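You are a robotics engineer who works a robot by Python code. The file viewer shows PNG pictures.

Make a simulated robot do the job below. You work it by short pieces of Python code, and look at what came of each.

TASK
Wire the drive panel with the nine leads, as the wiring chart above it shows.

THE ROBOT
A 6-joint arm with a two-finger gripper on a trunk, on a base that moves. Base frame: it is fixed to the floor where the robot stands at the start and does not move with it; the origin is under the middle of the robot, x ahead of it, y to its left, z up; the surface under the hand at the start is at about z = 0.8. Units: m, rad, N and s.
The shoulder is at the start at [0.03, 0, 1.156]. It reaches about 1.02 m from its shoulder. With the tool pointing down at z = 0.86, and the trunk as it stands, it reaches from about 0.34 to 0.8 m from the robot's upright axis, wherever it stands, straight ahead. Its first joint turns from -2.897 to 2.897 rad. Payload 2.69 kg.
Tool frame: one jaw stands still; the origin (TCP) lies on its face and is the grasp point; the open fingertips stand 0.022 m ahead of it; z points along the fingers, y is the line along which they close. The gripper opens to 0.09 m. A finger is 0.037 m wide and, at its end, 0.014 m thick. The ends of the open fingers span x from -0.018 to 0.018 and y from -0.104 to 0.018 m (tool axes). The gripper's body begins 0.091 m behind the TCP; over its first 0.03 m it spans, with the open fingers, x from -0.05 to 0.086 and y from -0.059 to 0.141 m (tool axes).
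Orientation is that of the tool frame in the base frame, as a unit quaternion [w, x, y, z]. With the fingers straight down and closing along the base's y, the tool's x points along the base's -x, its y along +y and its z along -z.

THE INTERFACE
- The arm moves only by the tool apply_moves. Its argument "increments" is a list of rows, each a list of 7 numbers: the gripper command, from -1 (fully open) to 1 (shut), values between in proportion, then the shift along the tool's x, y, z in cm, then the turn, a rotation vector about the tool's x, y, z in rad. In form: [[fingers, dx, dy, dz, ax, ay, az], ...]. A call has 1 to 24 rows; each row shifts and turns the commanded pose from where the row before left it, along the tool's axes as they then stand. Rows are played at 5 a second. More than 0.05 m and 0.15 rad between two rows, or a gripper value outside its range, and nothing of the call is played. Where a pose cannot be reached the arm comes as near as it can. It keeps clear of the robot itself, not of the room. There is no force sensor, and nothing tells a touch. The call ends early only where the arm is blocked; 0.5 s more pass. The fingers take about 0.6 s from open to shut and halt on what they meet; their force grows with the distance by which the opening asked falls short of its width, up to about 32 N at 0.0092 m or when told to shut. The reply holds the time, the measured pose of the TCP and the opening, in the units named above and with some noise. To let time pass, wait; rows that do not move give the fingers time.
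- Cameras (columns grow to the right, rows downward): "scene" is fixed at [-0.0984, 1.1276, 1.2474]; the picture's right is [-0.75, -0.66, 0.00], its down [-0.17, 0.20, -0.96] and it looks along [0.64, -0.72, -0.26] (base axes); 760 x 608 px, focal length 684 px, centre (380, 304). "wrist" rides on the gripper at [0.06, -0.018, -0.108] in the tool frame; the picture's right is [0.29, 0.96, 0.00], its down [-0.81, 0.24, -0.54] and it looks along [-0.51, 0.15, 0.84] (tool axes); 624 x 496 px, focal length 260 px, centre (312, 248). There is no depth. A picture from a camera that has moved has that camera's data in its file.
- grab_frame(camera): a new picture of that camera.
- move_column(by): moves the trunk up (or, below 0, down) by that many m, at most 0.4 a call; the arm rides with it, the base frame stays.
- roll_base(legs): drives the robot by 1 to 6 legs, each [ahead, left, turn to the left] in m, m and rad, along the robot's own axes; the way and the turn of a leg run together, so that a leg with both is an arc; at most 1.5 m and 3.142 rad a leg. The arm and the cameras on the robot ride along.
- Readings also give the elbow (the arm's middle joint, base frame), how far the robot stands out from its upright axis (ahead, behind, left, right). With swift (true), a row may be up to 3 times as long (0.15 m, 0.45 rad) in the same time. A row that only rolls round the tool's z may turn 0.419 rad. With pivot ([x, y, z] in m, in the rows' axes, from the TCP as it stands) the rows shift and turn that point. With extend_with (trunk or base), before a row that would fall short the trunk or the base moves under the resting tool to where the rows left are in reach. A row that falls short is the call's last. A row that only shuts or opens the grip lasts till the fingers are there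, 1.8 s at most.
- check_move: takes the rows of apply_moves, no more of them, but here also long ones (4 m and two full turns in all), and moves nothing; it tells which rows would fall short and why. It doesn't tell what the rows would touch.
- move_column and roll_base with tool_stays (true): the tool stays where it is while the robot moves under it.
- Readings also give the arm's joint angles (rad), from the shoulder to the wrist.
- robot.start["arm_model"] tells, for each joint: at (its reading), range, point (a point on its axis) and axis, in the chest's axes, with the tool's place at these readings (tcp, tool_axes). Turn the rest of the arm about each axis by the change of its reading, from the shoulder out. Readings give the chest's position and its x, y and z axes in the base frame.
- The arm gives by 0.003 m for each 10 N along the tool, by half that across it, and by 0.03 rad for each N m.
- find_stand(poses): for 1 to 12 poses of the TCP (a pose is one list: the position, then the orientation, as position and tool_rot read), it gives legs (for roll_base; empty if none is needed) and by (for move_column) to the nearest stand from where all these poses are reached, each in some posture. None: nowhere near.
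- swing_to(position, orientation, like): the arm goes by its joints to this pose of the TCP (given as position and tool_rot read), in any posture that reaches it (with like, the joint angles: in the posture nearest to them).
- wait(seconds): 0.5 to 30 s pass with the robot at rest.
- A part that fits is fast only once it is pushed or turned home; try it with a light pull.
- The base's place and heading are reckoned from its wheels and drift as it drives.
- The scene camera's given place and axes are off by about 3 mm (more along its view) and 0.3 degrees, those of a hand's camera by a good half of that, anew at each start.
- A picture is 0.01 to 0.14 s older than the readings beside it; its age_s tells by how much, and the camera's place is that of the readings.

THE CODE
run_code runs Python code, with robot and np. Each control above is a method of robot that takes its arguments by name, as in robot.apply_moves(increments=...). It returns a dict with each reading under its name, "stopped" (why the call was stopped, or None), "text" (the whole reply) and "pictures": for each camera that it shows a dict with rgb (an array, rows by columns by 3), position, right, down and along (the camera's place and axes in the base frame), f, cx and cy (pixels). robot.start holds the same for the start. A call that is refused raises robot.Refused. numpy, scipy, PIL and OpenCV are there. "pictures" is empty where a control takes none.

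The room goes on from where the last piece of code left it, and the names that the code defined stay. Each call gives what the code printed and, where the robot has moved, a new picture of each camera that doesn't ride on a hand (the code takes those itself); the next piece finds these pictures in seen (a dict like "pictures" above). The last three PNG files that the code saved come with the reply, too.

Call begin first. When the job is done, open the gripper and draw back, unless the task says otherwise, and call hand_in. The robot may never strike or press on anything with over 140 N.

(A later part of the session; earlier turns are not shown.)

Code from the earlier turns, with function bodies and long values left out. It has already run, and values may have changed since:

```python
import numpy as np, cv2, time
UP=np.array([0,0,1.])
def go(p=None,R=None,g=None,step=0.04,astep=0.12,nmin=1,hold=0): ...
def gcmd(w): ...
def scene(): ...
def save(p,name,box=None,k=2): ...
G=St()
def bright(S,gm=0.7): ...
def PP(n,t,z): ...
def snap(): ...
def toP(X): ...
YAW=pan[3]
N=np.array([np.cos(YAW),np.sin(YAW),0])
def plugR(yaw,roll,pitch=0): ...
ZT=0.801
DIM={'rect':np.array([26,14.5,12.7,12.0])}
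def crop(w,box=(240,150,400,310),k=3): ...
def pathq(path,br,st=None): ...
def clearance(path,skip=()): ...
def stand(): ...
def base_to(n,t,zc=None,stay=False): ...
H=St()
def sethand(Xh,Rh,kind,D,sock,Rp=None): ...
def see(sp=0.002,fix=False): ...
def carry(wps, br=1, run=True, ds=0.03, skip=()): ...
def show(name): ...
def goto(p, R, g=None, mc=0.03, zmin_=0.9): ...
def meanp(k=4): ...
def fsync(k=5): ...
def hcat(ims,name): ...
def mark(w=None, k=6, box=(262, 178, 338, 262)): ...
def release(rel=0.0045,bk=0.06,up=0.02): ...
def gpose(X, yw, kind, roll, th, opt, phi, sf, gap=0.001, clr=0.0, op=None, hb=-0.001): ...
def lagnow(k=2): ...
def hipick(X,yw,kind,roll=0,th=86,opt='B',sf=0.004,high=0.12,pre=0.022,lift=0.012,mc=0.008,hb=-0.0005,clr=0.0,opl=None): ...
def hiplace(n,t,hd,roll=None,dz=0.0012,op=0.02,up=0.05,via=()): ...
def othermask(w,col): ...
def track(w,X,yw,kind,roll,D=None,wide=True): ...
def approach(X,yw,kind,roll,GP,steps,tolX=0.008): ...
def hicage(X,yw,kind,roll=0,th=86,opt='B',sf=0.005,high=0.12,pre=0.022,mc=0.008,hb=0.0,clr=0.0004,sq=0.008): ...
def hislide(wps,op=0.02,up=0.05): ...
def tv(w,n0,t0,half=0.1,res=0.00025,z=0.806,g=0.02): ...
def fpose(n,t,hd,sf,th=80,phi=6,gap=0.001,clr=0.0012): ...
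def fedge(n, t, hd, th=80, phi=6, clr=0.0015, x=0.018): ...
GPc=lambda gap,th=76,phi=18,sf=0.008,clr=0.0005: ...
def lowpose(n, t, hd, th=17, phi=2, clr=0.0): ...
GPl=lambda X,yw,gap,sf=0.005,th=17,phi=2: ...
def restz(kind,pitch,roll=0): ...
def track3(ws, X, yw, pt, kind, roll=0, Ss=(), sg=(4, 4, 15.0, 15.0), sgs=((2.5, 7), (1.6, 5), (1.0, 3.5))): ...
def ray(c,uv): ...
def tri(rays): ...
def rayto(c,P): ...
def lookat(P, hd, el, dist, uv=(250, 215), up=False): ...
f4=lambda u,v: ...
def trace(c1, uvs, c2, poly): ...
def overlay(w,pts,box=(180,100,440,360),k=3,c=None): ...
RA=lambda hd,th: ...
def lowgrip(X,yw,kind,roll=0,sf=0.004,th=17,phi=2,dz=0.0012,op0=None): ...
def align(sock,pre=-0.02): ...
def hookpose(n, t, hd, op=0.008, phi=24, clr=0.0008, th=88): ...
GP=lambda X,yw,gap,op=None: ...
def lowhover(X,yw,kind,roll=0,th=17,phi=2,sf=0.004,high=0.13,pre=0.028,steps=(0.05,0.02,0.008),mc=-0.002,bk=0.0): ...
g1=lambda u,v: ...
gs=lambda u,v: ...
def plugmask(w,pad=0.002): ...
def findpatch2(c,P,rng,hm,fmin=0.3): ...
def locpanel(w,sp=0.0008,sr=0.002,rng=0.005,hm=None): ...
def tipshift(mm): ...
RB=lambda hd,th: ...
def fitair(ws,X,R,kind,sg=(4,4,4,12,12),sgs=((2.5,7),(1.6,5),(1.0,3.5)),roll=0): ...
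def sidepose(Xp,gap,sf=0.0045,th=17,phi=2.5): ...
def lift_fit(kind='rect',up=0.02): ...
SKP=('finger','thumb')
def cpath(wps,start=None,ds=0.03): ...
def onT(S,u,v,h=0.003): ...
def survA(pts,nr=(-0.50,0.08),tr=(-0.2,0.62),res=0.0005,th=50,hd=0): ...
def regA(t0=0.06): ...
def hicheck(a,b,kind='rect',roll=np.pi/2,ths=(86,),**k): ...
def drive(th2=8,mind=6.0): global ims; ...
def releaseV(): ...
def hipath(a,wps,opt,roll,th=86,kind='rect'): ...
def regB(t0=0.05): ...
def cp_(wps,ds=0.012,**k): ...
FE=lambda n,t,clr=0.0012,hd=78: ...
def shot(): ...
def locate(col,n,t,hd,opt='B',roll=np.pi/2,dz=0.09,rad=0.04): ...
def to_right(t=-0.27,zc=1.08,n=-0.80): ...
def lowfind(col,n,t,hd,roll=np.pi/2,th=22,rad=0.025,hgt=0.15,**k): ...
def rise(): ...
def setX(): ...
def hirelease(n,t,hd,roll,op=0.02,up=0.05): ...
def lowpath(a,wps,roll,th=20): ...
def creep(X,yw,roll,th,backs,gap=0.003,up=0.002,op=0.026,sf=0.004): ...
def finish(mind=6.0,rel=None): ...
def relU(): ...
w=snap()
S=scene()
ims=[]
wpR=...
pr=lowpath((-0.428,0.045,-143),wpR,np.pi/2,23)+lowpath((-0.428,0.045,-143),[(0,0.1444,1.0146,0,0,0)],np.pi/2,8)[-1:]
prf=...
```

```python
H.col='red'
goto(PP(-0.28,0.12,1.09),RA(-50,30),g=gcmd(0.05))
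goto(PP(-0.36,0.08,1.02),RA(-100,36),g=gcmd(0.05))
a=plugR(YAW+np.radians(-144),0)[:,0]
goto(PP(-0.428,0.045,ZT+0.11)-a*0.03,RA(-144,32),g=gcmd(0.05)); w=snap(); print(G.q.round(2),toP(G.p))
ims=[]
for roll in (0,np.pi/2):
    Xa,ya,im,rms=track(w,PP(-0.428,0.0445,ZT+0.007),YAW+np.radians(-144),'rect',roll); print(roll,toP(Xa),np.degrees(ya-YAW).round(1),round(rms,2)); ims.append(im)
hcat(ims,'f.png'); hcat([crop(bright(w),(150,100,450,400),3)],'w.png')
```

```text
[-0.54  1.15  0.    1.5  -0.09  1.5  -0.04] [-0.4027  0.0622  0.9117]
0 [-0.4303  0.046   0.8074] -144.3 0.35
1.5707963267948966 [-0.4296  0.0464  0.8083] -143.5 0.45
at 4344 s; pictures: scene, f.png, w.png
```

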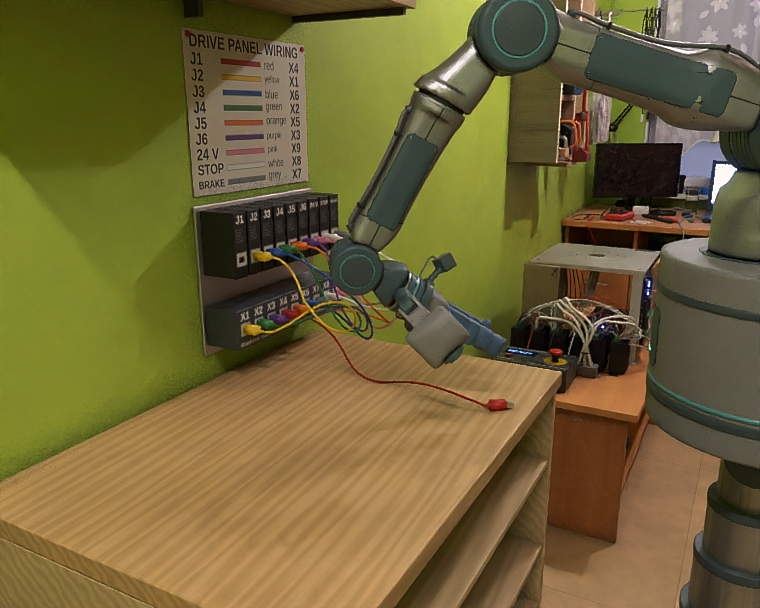

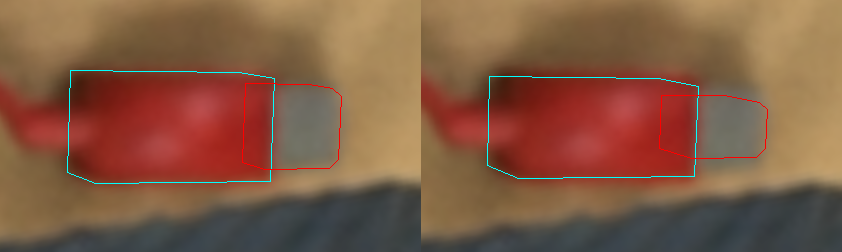

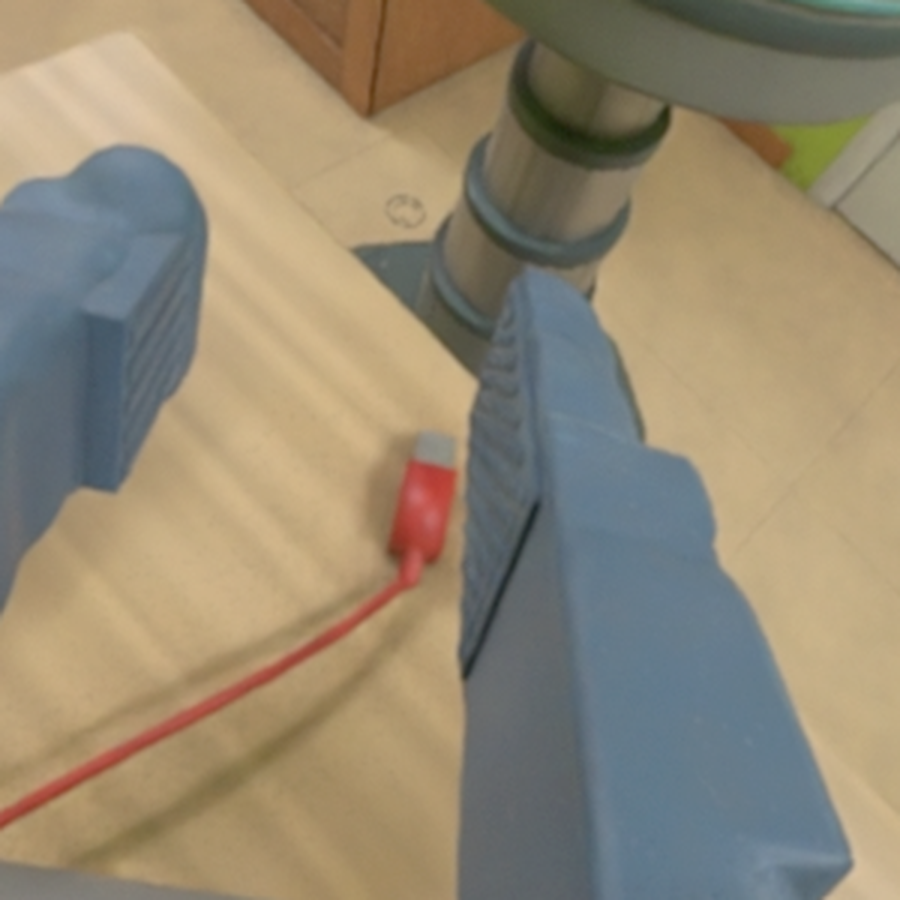

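```python
X0_,y0_,im,rms=track(w,PP(-0.429,0.045,ZT+0.0064),YAW+np.radians(-144),'rect',0)
X_,y_=lowhover(X0_,y0_,'rect',0,th=22,phi=2,sf=0.003,pre=0.028,high=0,steps=(0.05,0.025,0.012,0.006))
```

```text
margin 0.36 (0.0104, 'block/table')
0.05 [-0.4297  0.0444  0.8074] -144.3 0.38
0.025 [-0.429   0.0448  0.8074] -144.3 0.34
0.012 [-0.428   0.0454  0.8074] -144.1 0.33
0.006 [-0.4282  0.0446  0.8074] -144.2 0.39
at 4348 s; pictures: scene, f.png, w.png
```

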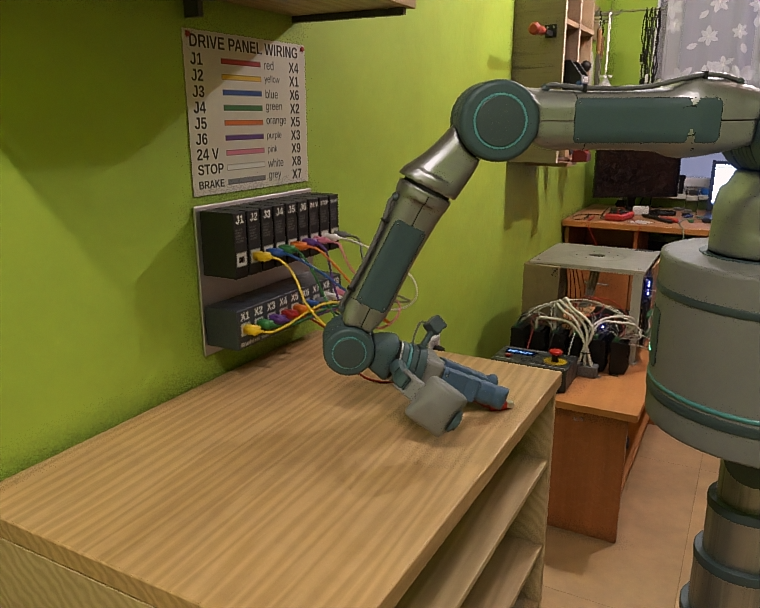

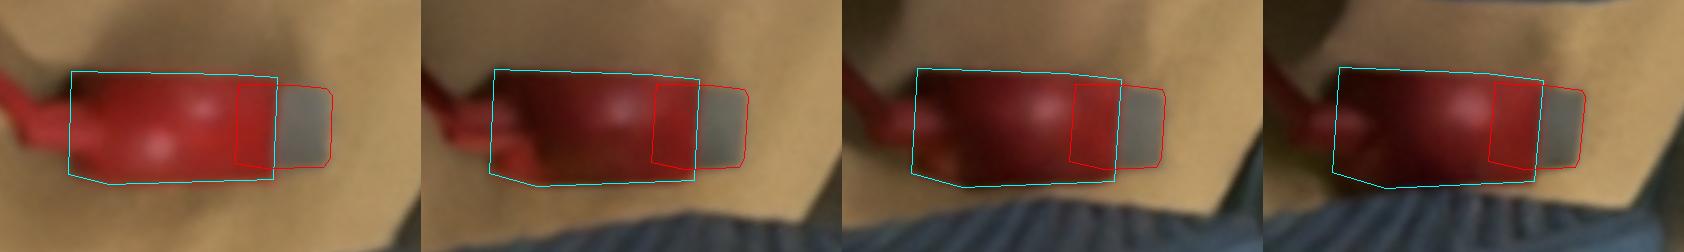

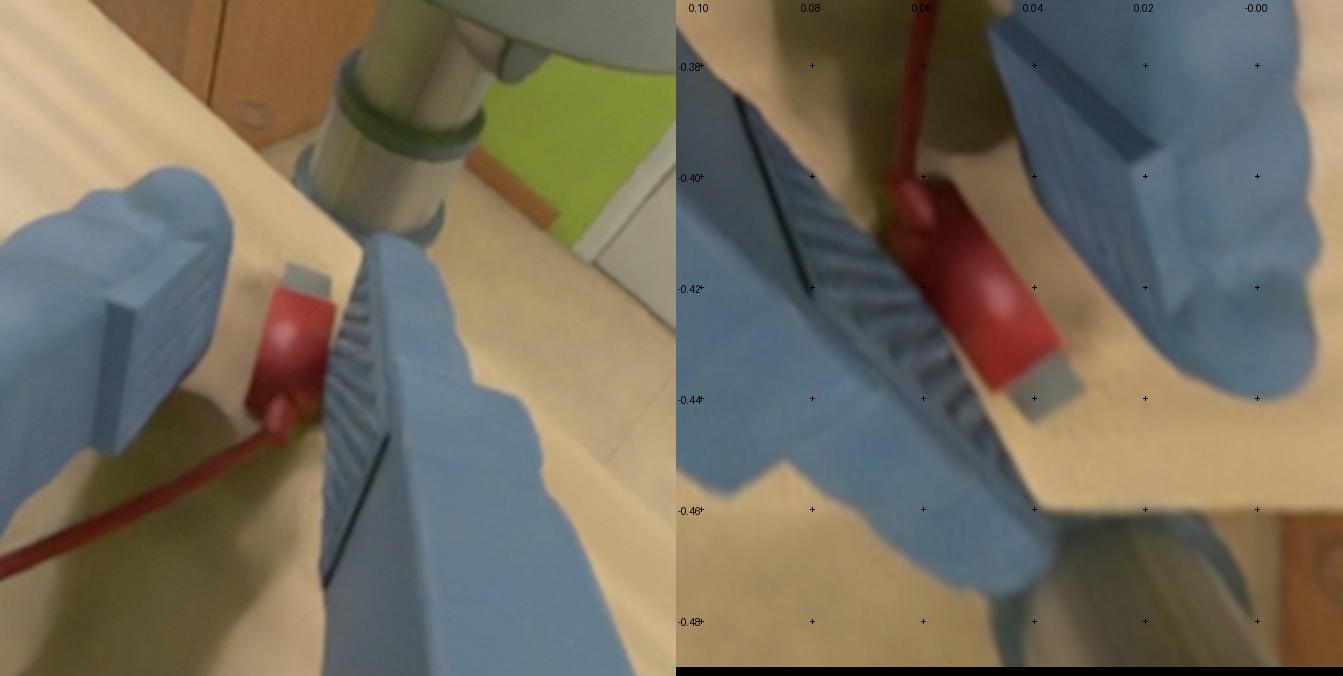

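```python
lowgrip(X_,y_,'rect',0,sf=0.0035,th=21,dz=0.0015)
if G.open>0.009: lift_fit()
print((H.X0*1000).round(1))
```

```text
lag [ 2.4  0.2 -1.2] at [ 0.5 -0.8  0.3]
[0.0153, 0.0145, 0.0136]
open 0.0136 fit [ 2.09 -0.42 -0.17 -1.23 -1.34  0.07] [-6.2 -7.6 28.4]
[-7.1 -7.  26.5]
at 4357 s; pictures: scene, f.png, w.png
```

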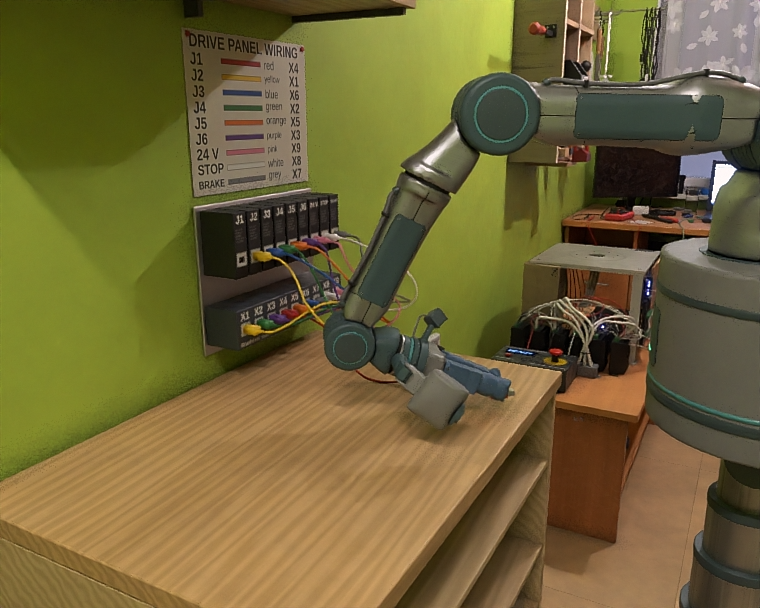

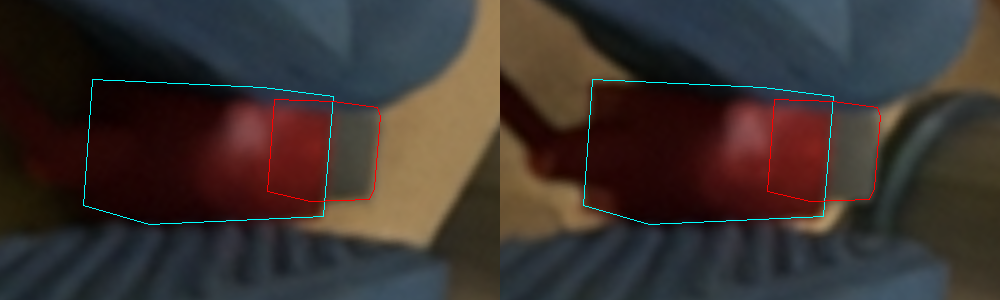

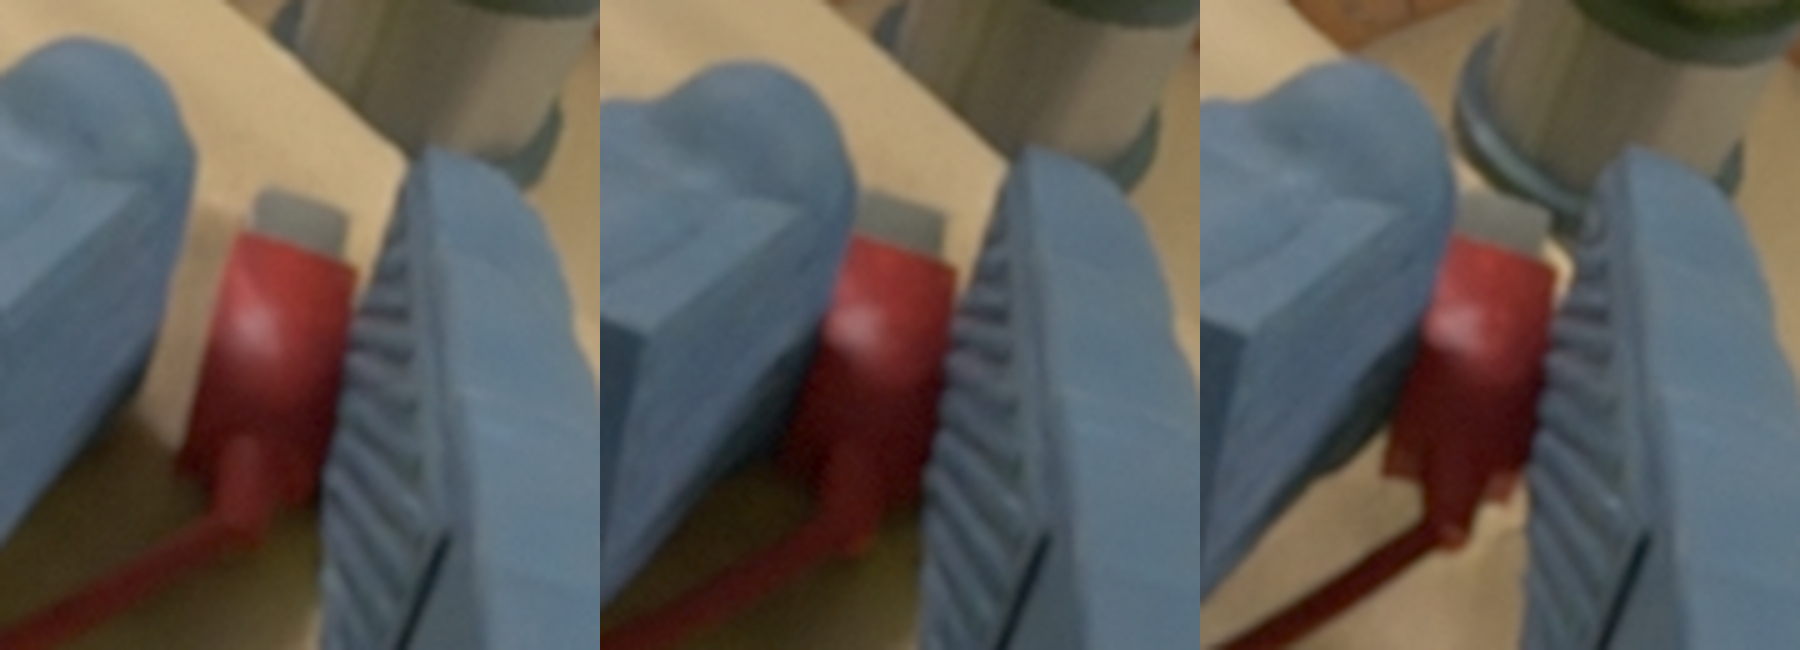

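```python
H.X=np.array([-0.0063,-0.0075,0.0283]); H.R=H.R0.copy(); H.Wd=0.0145
wr=[(-0.40,0.05,0.87,-138,0,0),(-0.33,0.06,0.96,-95,0,0),(-0.25,0.10,1.04,-45,0,0),(-0.15,0.14,1.07,-5,0,0),(-0.07,0.1444,1.05,0,0,0),(-0.04,0.1444,1.0146,0,0,0)]
carry(wr,run=False,skip=SKP+('block',))
carry(wr[:3],skip=SKP+('block',),ds=0.012); w=snap(); S=scene(); print(G.open)
save(bright(w),'w.png',k=1.5); crop(S,(180,160,560,420),4).save('s.png')
```

```text
margin 0.25 (0.0437, 'body/table')
margin 0.25 (0.0437, 'body/table')
0.0136
at 4363 s; pictures: scene, w.png, s.png
```

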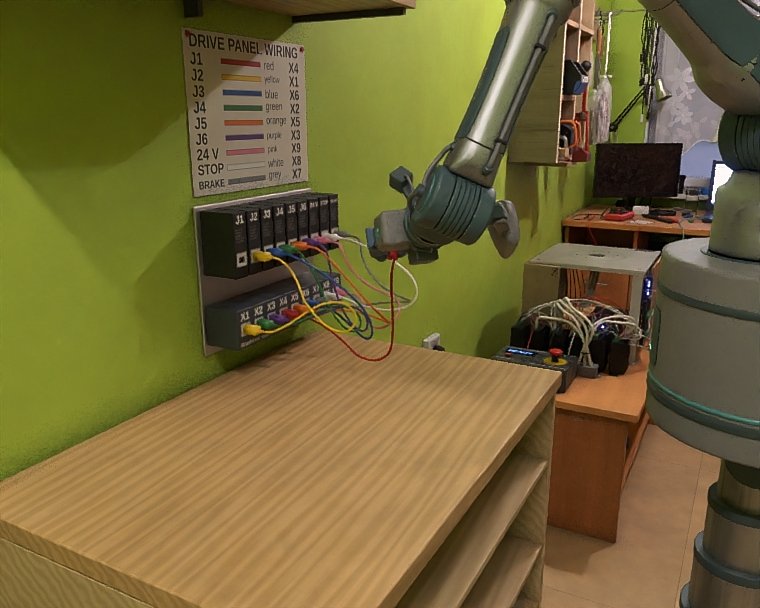

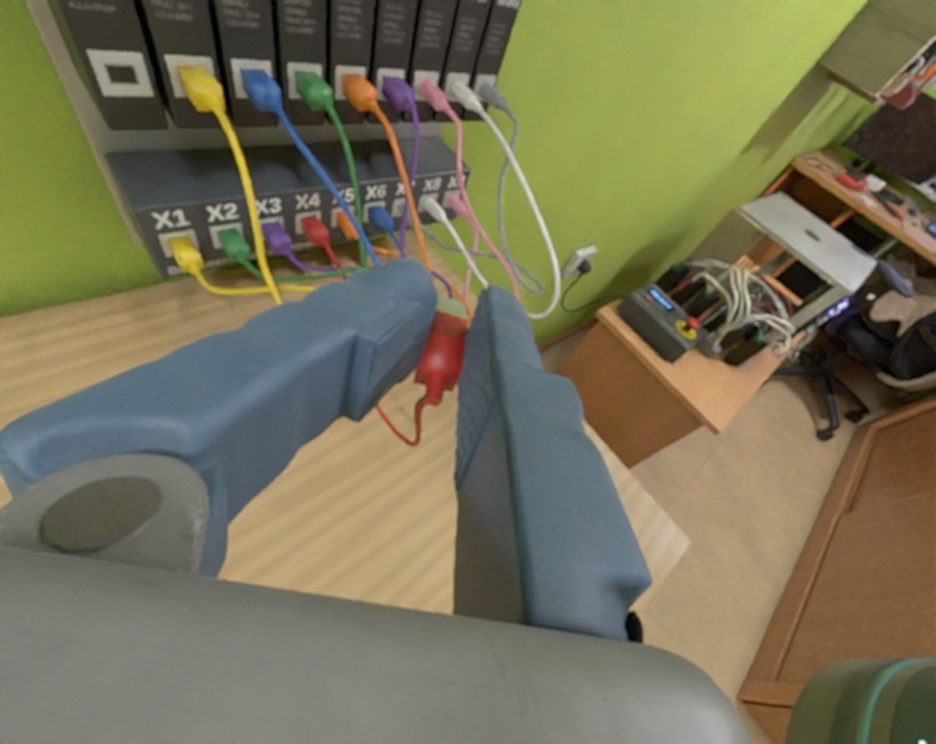

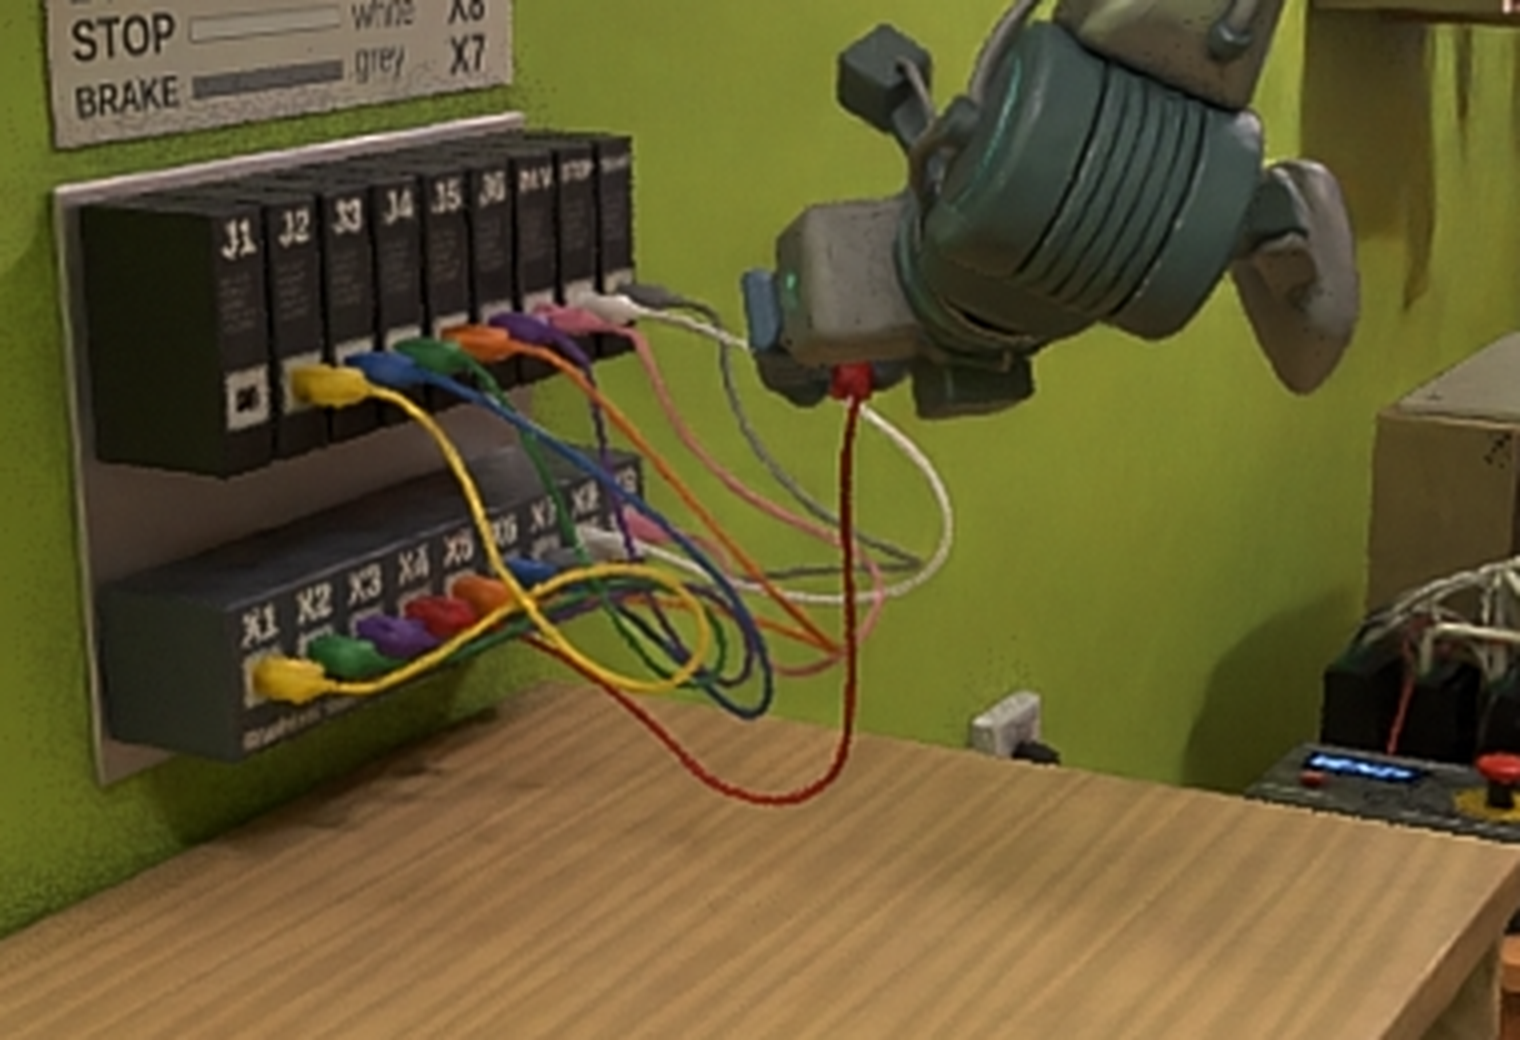

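```python
carry([(-0.16,0.145,1.05,-5,0,0),(-0.07,0.147,1.035,0,0,0),(-0.04,0.1444,1.0146,0,0,0)],skip=SKP,ds=0.012)
sethand(H.X,H.R,'rect',DIM['rect'],'J1',plugR(YAW,0)); H.Wd=0.0145
print(see(0.004,True)); print(see(0.004,True)); S=scene()
hcat([mark(k=4),crop(bright(H.w,0.7),(120,60,500,400),2)],'w.png'); crop(S,(180,160,480,400),4).save('s.png')
```

```text
margin 0.39 (0.1127, 'block/J4')
tip [-26.5  -1.3   1.1] lag [ 0.2 -0.9  0.8] rot [-4. -8. -1.] k 12 rms 0.07 open 0.0136
tip [-26.5  -1.3   1.1] lag [ 0.2 -0.9  0.8] rot [-4. -8. -1.] k 12 rms 0.07 open 0.0136
at 4368 s; pictures: scene, w.png, s.png
```

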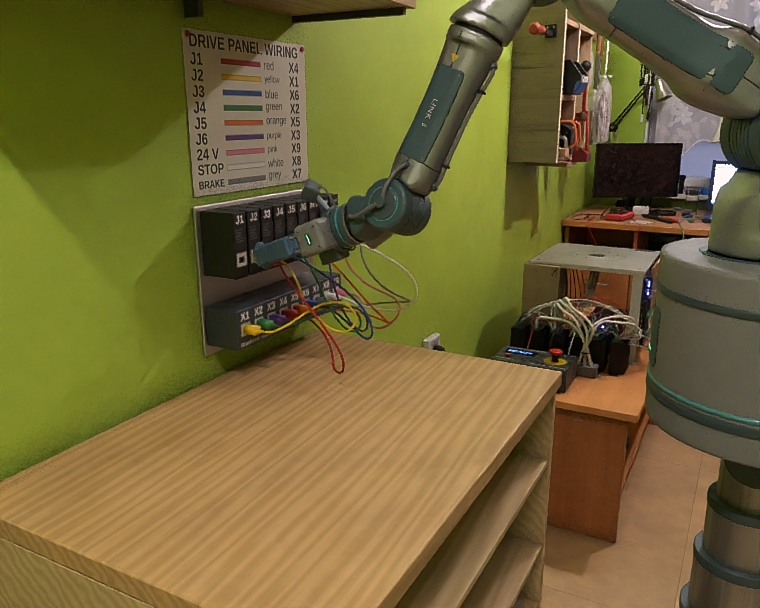

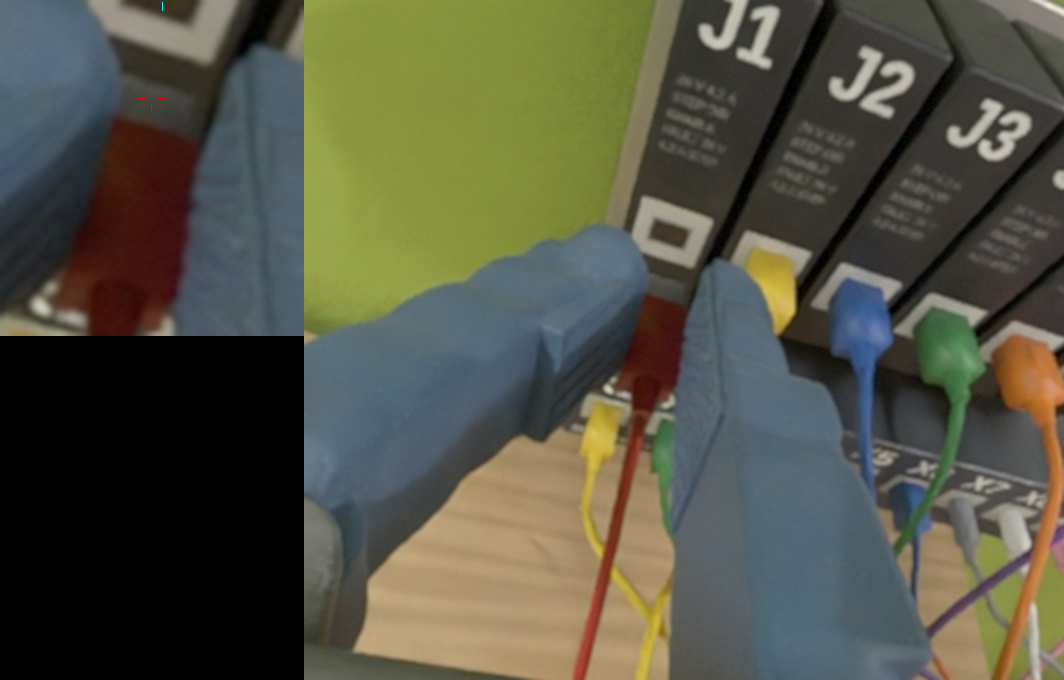

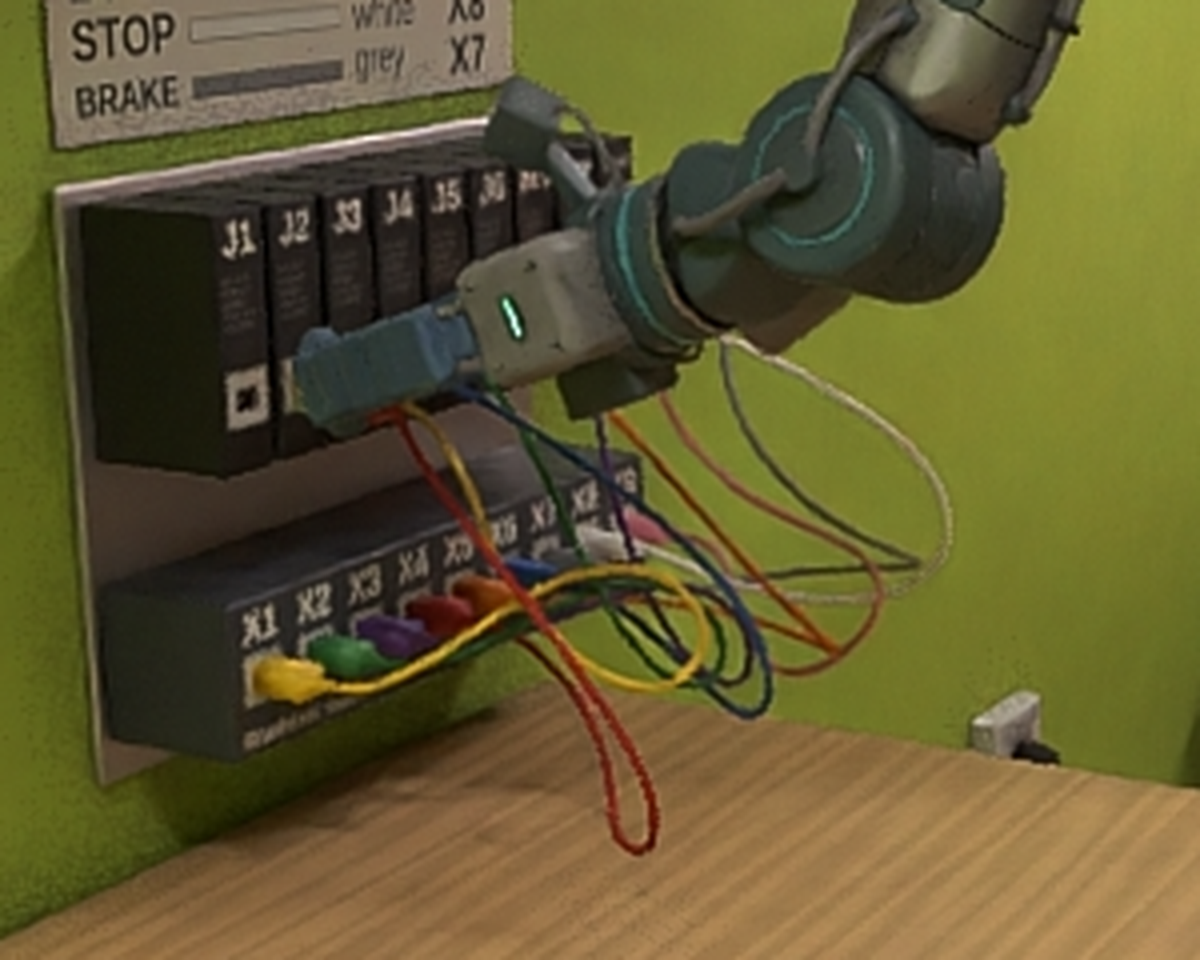

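```python
align('J1')
```

```text
tip [-19.6  -0.1  -0.1] lag [-0.3 -1.2  0.4] rot [-4. -8. -1.] k 12 rms 0.08 open 0.0136
2 tip [-8.1 -0.4  0.2] lag [-0.9 -1.   1.2] rot [-4. -6. -0.] k 10 rms 0.06 open 0.0136
1 tip [-4.1  0.3 -0.1] lag [-0.6 -0.6  0.9] rot [-4. -8. -1.] k 9 rms 0.07 open 0.0136
at 4373 s; pictures: scene, w.png
```

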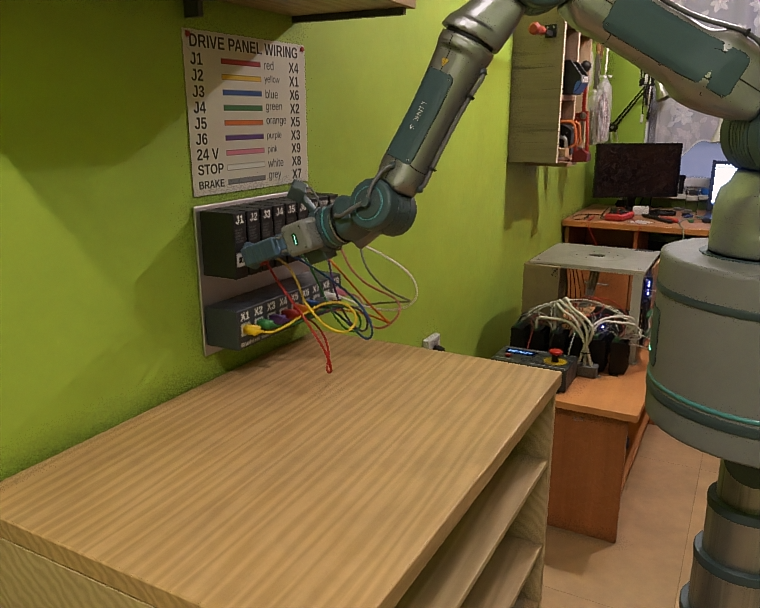

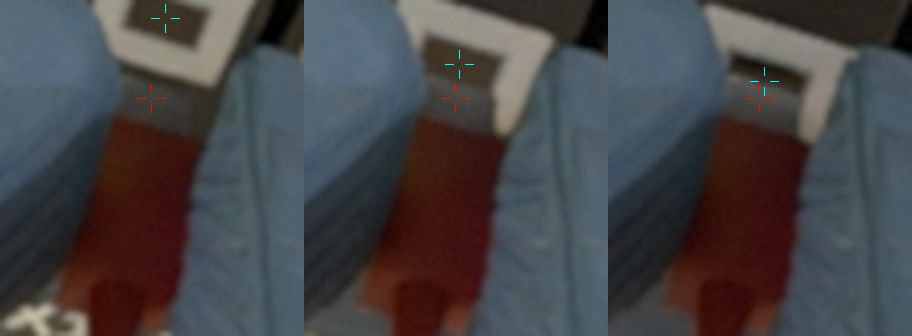

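```python
print(finish(5.0,relU))
```

```text
tip [-2.6  0.2  0.3] lag [-1.1 -0.7  1.3] rot [-5. -8. -1.] k 9 rms 0.06 open 0.0136 dlag [-0.5 -0.1  0.4] corner -12.2
tip [-0.6 -0.5  0.3] lag [-1.  -1.4  1.3] rot [-4. -8. -1.] k 9 rms 0.08 open 0.0136 dlag [-0.4 -0.8  0.4] corner -10.1
tip [1.5 0.2 0.5] lag [-1.  -0.7  1.5] rot [-4. -9. -1.] k 10 rms 0.08 open 0.0136 dlag [-0.4 -0.1  0.6] corner -8.1
tip [2.5 0.1 0.2] lag [-2.  -0.8  1.2] rot [-4. -8. -2.] k 10 rms 0.05 open 0.0136 dlag [-1.4 -0.2  0.3] corner -7.1
tip [ 4.  -0.   0.3] lag [-2.4 -1.   1.4] rot [-4. -6. -0.] k 10 rms 0.05 open 0.0136 dlag [-1.8 -0.3  0.4] corner -5.5
tip [6.  0.  0.1] lag [-2.5 -0.8  1.2] rot [-5. -8. -3.] k 11 rms 0.08 open 0.0136 dlag [-1.9 -0.2  0.2] corner -3.6
tip [6.8 0.1 0.1] lag [-3.7 -0.8  1.2] rot [-5. -8. -3.] k 11 rms 0.08 open 0.0136 dlag [-3.1 -0.1  0.3] corner -2.8
tip [7.8 0.2 0. ] lag [-4.7 -0.7  1.1] rot [-5. -6. -1.] k 10 rms 0.07 open 0.0136 dlag [-4.1 -0.1  0.2] corner -1.8
before closing tip [ 7.7 -0.5  0.1] lag [-0.8 -1.3  1. ] rot [ 1. -7.  1.] k 11 rms 0.05 open 0.0187
closed 0.0144 0.0138 tip [ 8.1  0.4 -0.3] lag [-0.4 -0.4  0.7] rot [-0. -5. -2.] k 11 rms 0.05 open 0.0138 corner -5.4
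tip [ 8.1  0.4 -0.3] lag [-1.9 -0.4  0.7] rot [-1. -4.  0.] k 11 rms 0.06 open 0.0138 dlag [-1.5 -0.1  0. ] corner -5.3
tip [ 8.   0.4 -0.3] lag [-3.5 -0.4  0.7] rot [-1. -4.  0.] k 11 rms 0.06 open 0.0138 dlag [-3.  -0.1  0. ] corner -5.4
tip [ 8.1  0.4 -0.3] lag [-4.9 -0.5  0.7] rot [-1. -3.  2.] k 11 rms 0.05 open 0.0138 dlag [-4.5 -0.1  0.1] corner -5.3
tip [ 8.9  0.4 -0.3] lag [-5.5 -0.6  0.8] rot [-1. -2.  3.] k 11 rms 0.07 open 0.0138 dlag [-5.1 -0.2  0.1] corner -4.4
tip [12.1  0.4 -0.4] lag [-3.9 -0.4  0.6] rot [-1. -4.  0.] k 11 rms 0.07 open 0.0138 dlag [-3.5 -0.  -0.1] corner -1.3
tip [12.9  0.4 -0.4] lag [-4.6 -0.5  0.7] rot [-1. -3.  3.] k 11 rms 0.07 open 0.0138 dlag [-4.1 -0.1 -0. ] corner -0.4
tip [13.1  0.4 -0.4] lag [-5.8 -0.5  0.6] rot [-1. -3.  3.] k 11 rms 0.05 open 0.0138 dlag [-5.4 -0.1 -0. ] corner -0.2
tip [13.2  0.5 -0.4] lag [-7.3 -0.3  0.6] rot [-1. -3.  2.] k 11 rms 0.05 open 0.0138 dlag [-6.8  0.  -0. ] corner -0.1
tip [13.4  0.6 -0.4] lag [-8.6 -0.3  0.6] rot [-1. -3.  3.] k 11 rms 0.07 open 0.0138 dlag [-8.2  0.  -0.1] corner -0.0
True
home 13.4, unloaded 13.7, pulled 13.6 dlag [ 1.8  0.1 -0.2]
again home 13.4
-0.24081193965912107
{'X8': 'white', 'J8': 'white', 'X7': 'grey', 'J9': 'grey', 'X9': 'pink', 'J7': 'pink', 'X6': 'blue', 'X5': 'orange', 'X4': 'red', 'X3': 'purple', 'J6': 'purple', 'J5': 'orange', 'X2': 'green', 'J4': 'green', 'J3': 'blue', 'X1': 'yellow', 'J2': 'yellow', 'J1': 'red'}
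True
at 4396 s; pictures: scene, f.png, w.png
```

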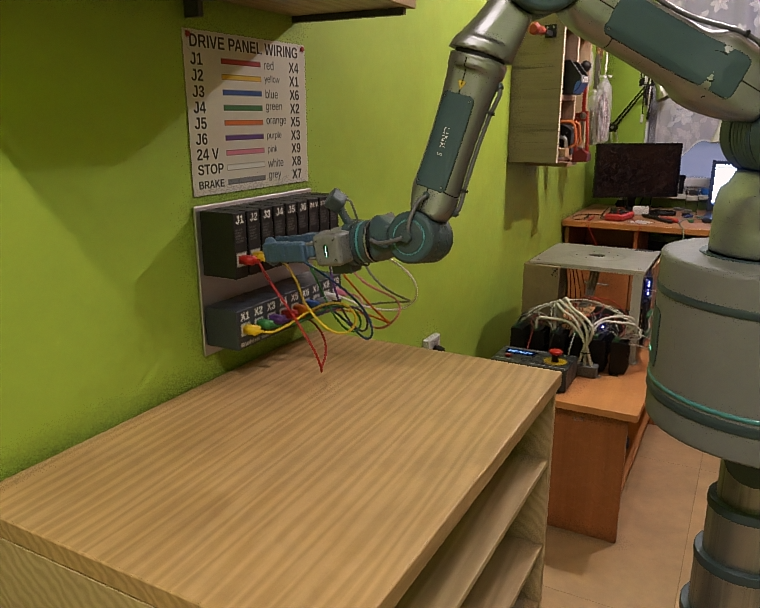

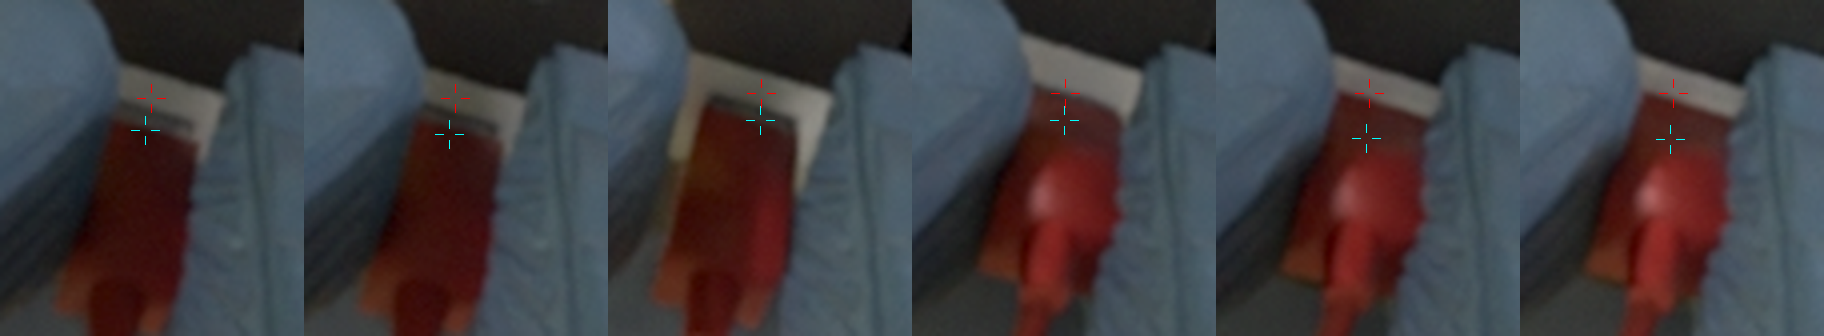

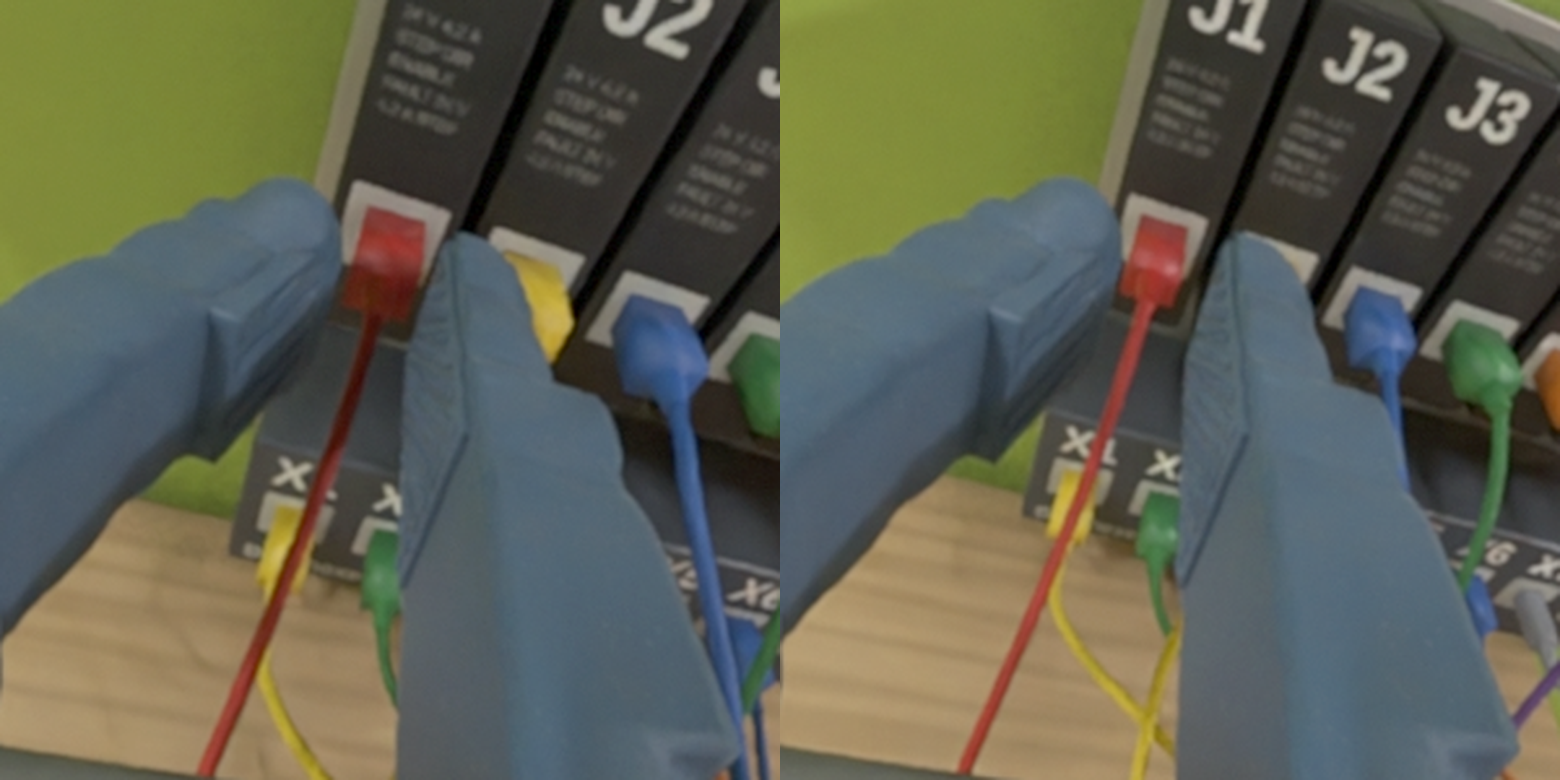

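```python
fsync(); go(G.cp+UP*0.05-N*0.02,step=0.015); go(G.cp+UP*0.03,g=-1,step=0.02)
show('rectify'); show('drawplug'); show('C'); print(DIM)
VW=[]
for t_ in (0.10,0.02,-0.06,-0.14):
    p_,R_=PP(-0.075,t_,1.085),RA(-12,33)
    print(t_,pathq([(p_,R_)],1)[0],clearance([(p_,R_)]))
    goto(p_,R_,g=-1); robot.wait(seconds=0.5); VW.append(snap())
hcat([crop(bright(w_,0.75),(0,0,624,496),1.6) for w_ in VW[:2]],'w.png'); hcat([crop(bright(w_,0.75),(0,0,624,496),1.6) for w_ in VW[2:]],'f.png')
```

```text
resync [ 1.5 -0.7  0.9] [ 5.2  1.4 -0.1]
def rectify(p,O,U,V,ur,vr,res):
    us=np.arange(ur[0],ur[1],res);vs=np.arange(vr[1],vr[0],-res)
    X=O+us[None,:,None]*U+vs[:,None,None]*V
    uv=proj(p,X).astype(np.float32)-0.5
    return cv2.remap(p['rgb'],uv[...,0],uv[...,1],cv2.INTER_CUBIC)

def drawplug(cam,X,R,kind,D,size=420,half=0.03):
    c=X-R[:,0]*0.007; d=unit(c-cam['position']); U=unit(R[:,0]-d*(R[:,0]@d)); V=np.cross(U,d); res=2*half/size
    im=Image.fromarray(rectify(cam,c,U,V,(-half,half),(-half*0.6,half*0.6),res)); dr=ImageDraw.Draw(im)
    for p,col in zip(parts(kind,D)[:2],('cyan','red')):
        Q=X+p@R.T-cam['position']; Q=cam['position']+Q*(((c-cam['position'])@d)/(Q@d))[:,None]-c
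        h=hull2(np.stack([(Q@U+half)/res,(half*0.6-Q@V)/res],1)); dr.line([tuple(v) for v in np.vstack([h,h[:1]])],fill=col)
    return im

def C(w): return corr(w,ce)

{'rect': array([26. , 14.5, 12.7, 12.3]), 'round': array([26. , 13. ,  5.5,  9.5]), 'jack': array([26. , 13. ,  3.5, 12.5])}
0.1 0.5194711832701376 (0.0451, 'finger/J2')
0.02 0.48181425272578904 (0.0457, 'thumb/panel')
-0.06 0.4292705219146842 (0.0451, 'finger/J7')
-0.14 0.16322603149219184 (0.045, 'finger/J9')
at 4407 s; pictures: scene, w.png, f.png
```

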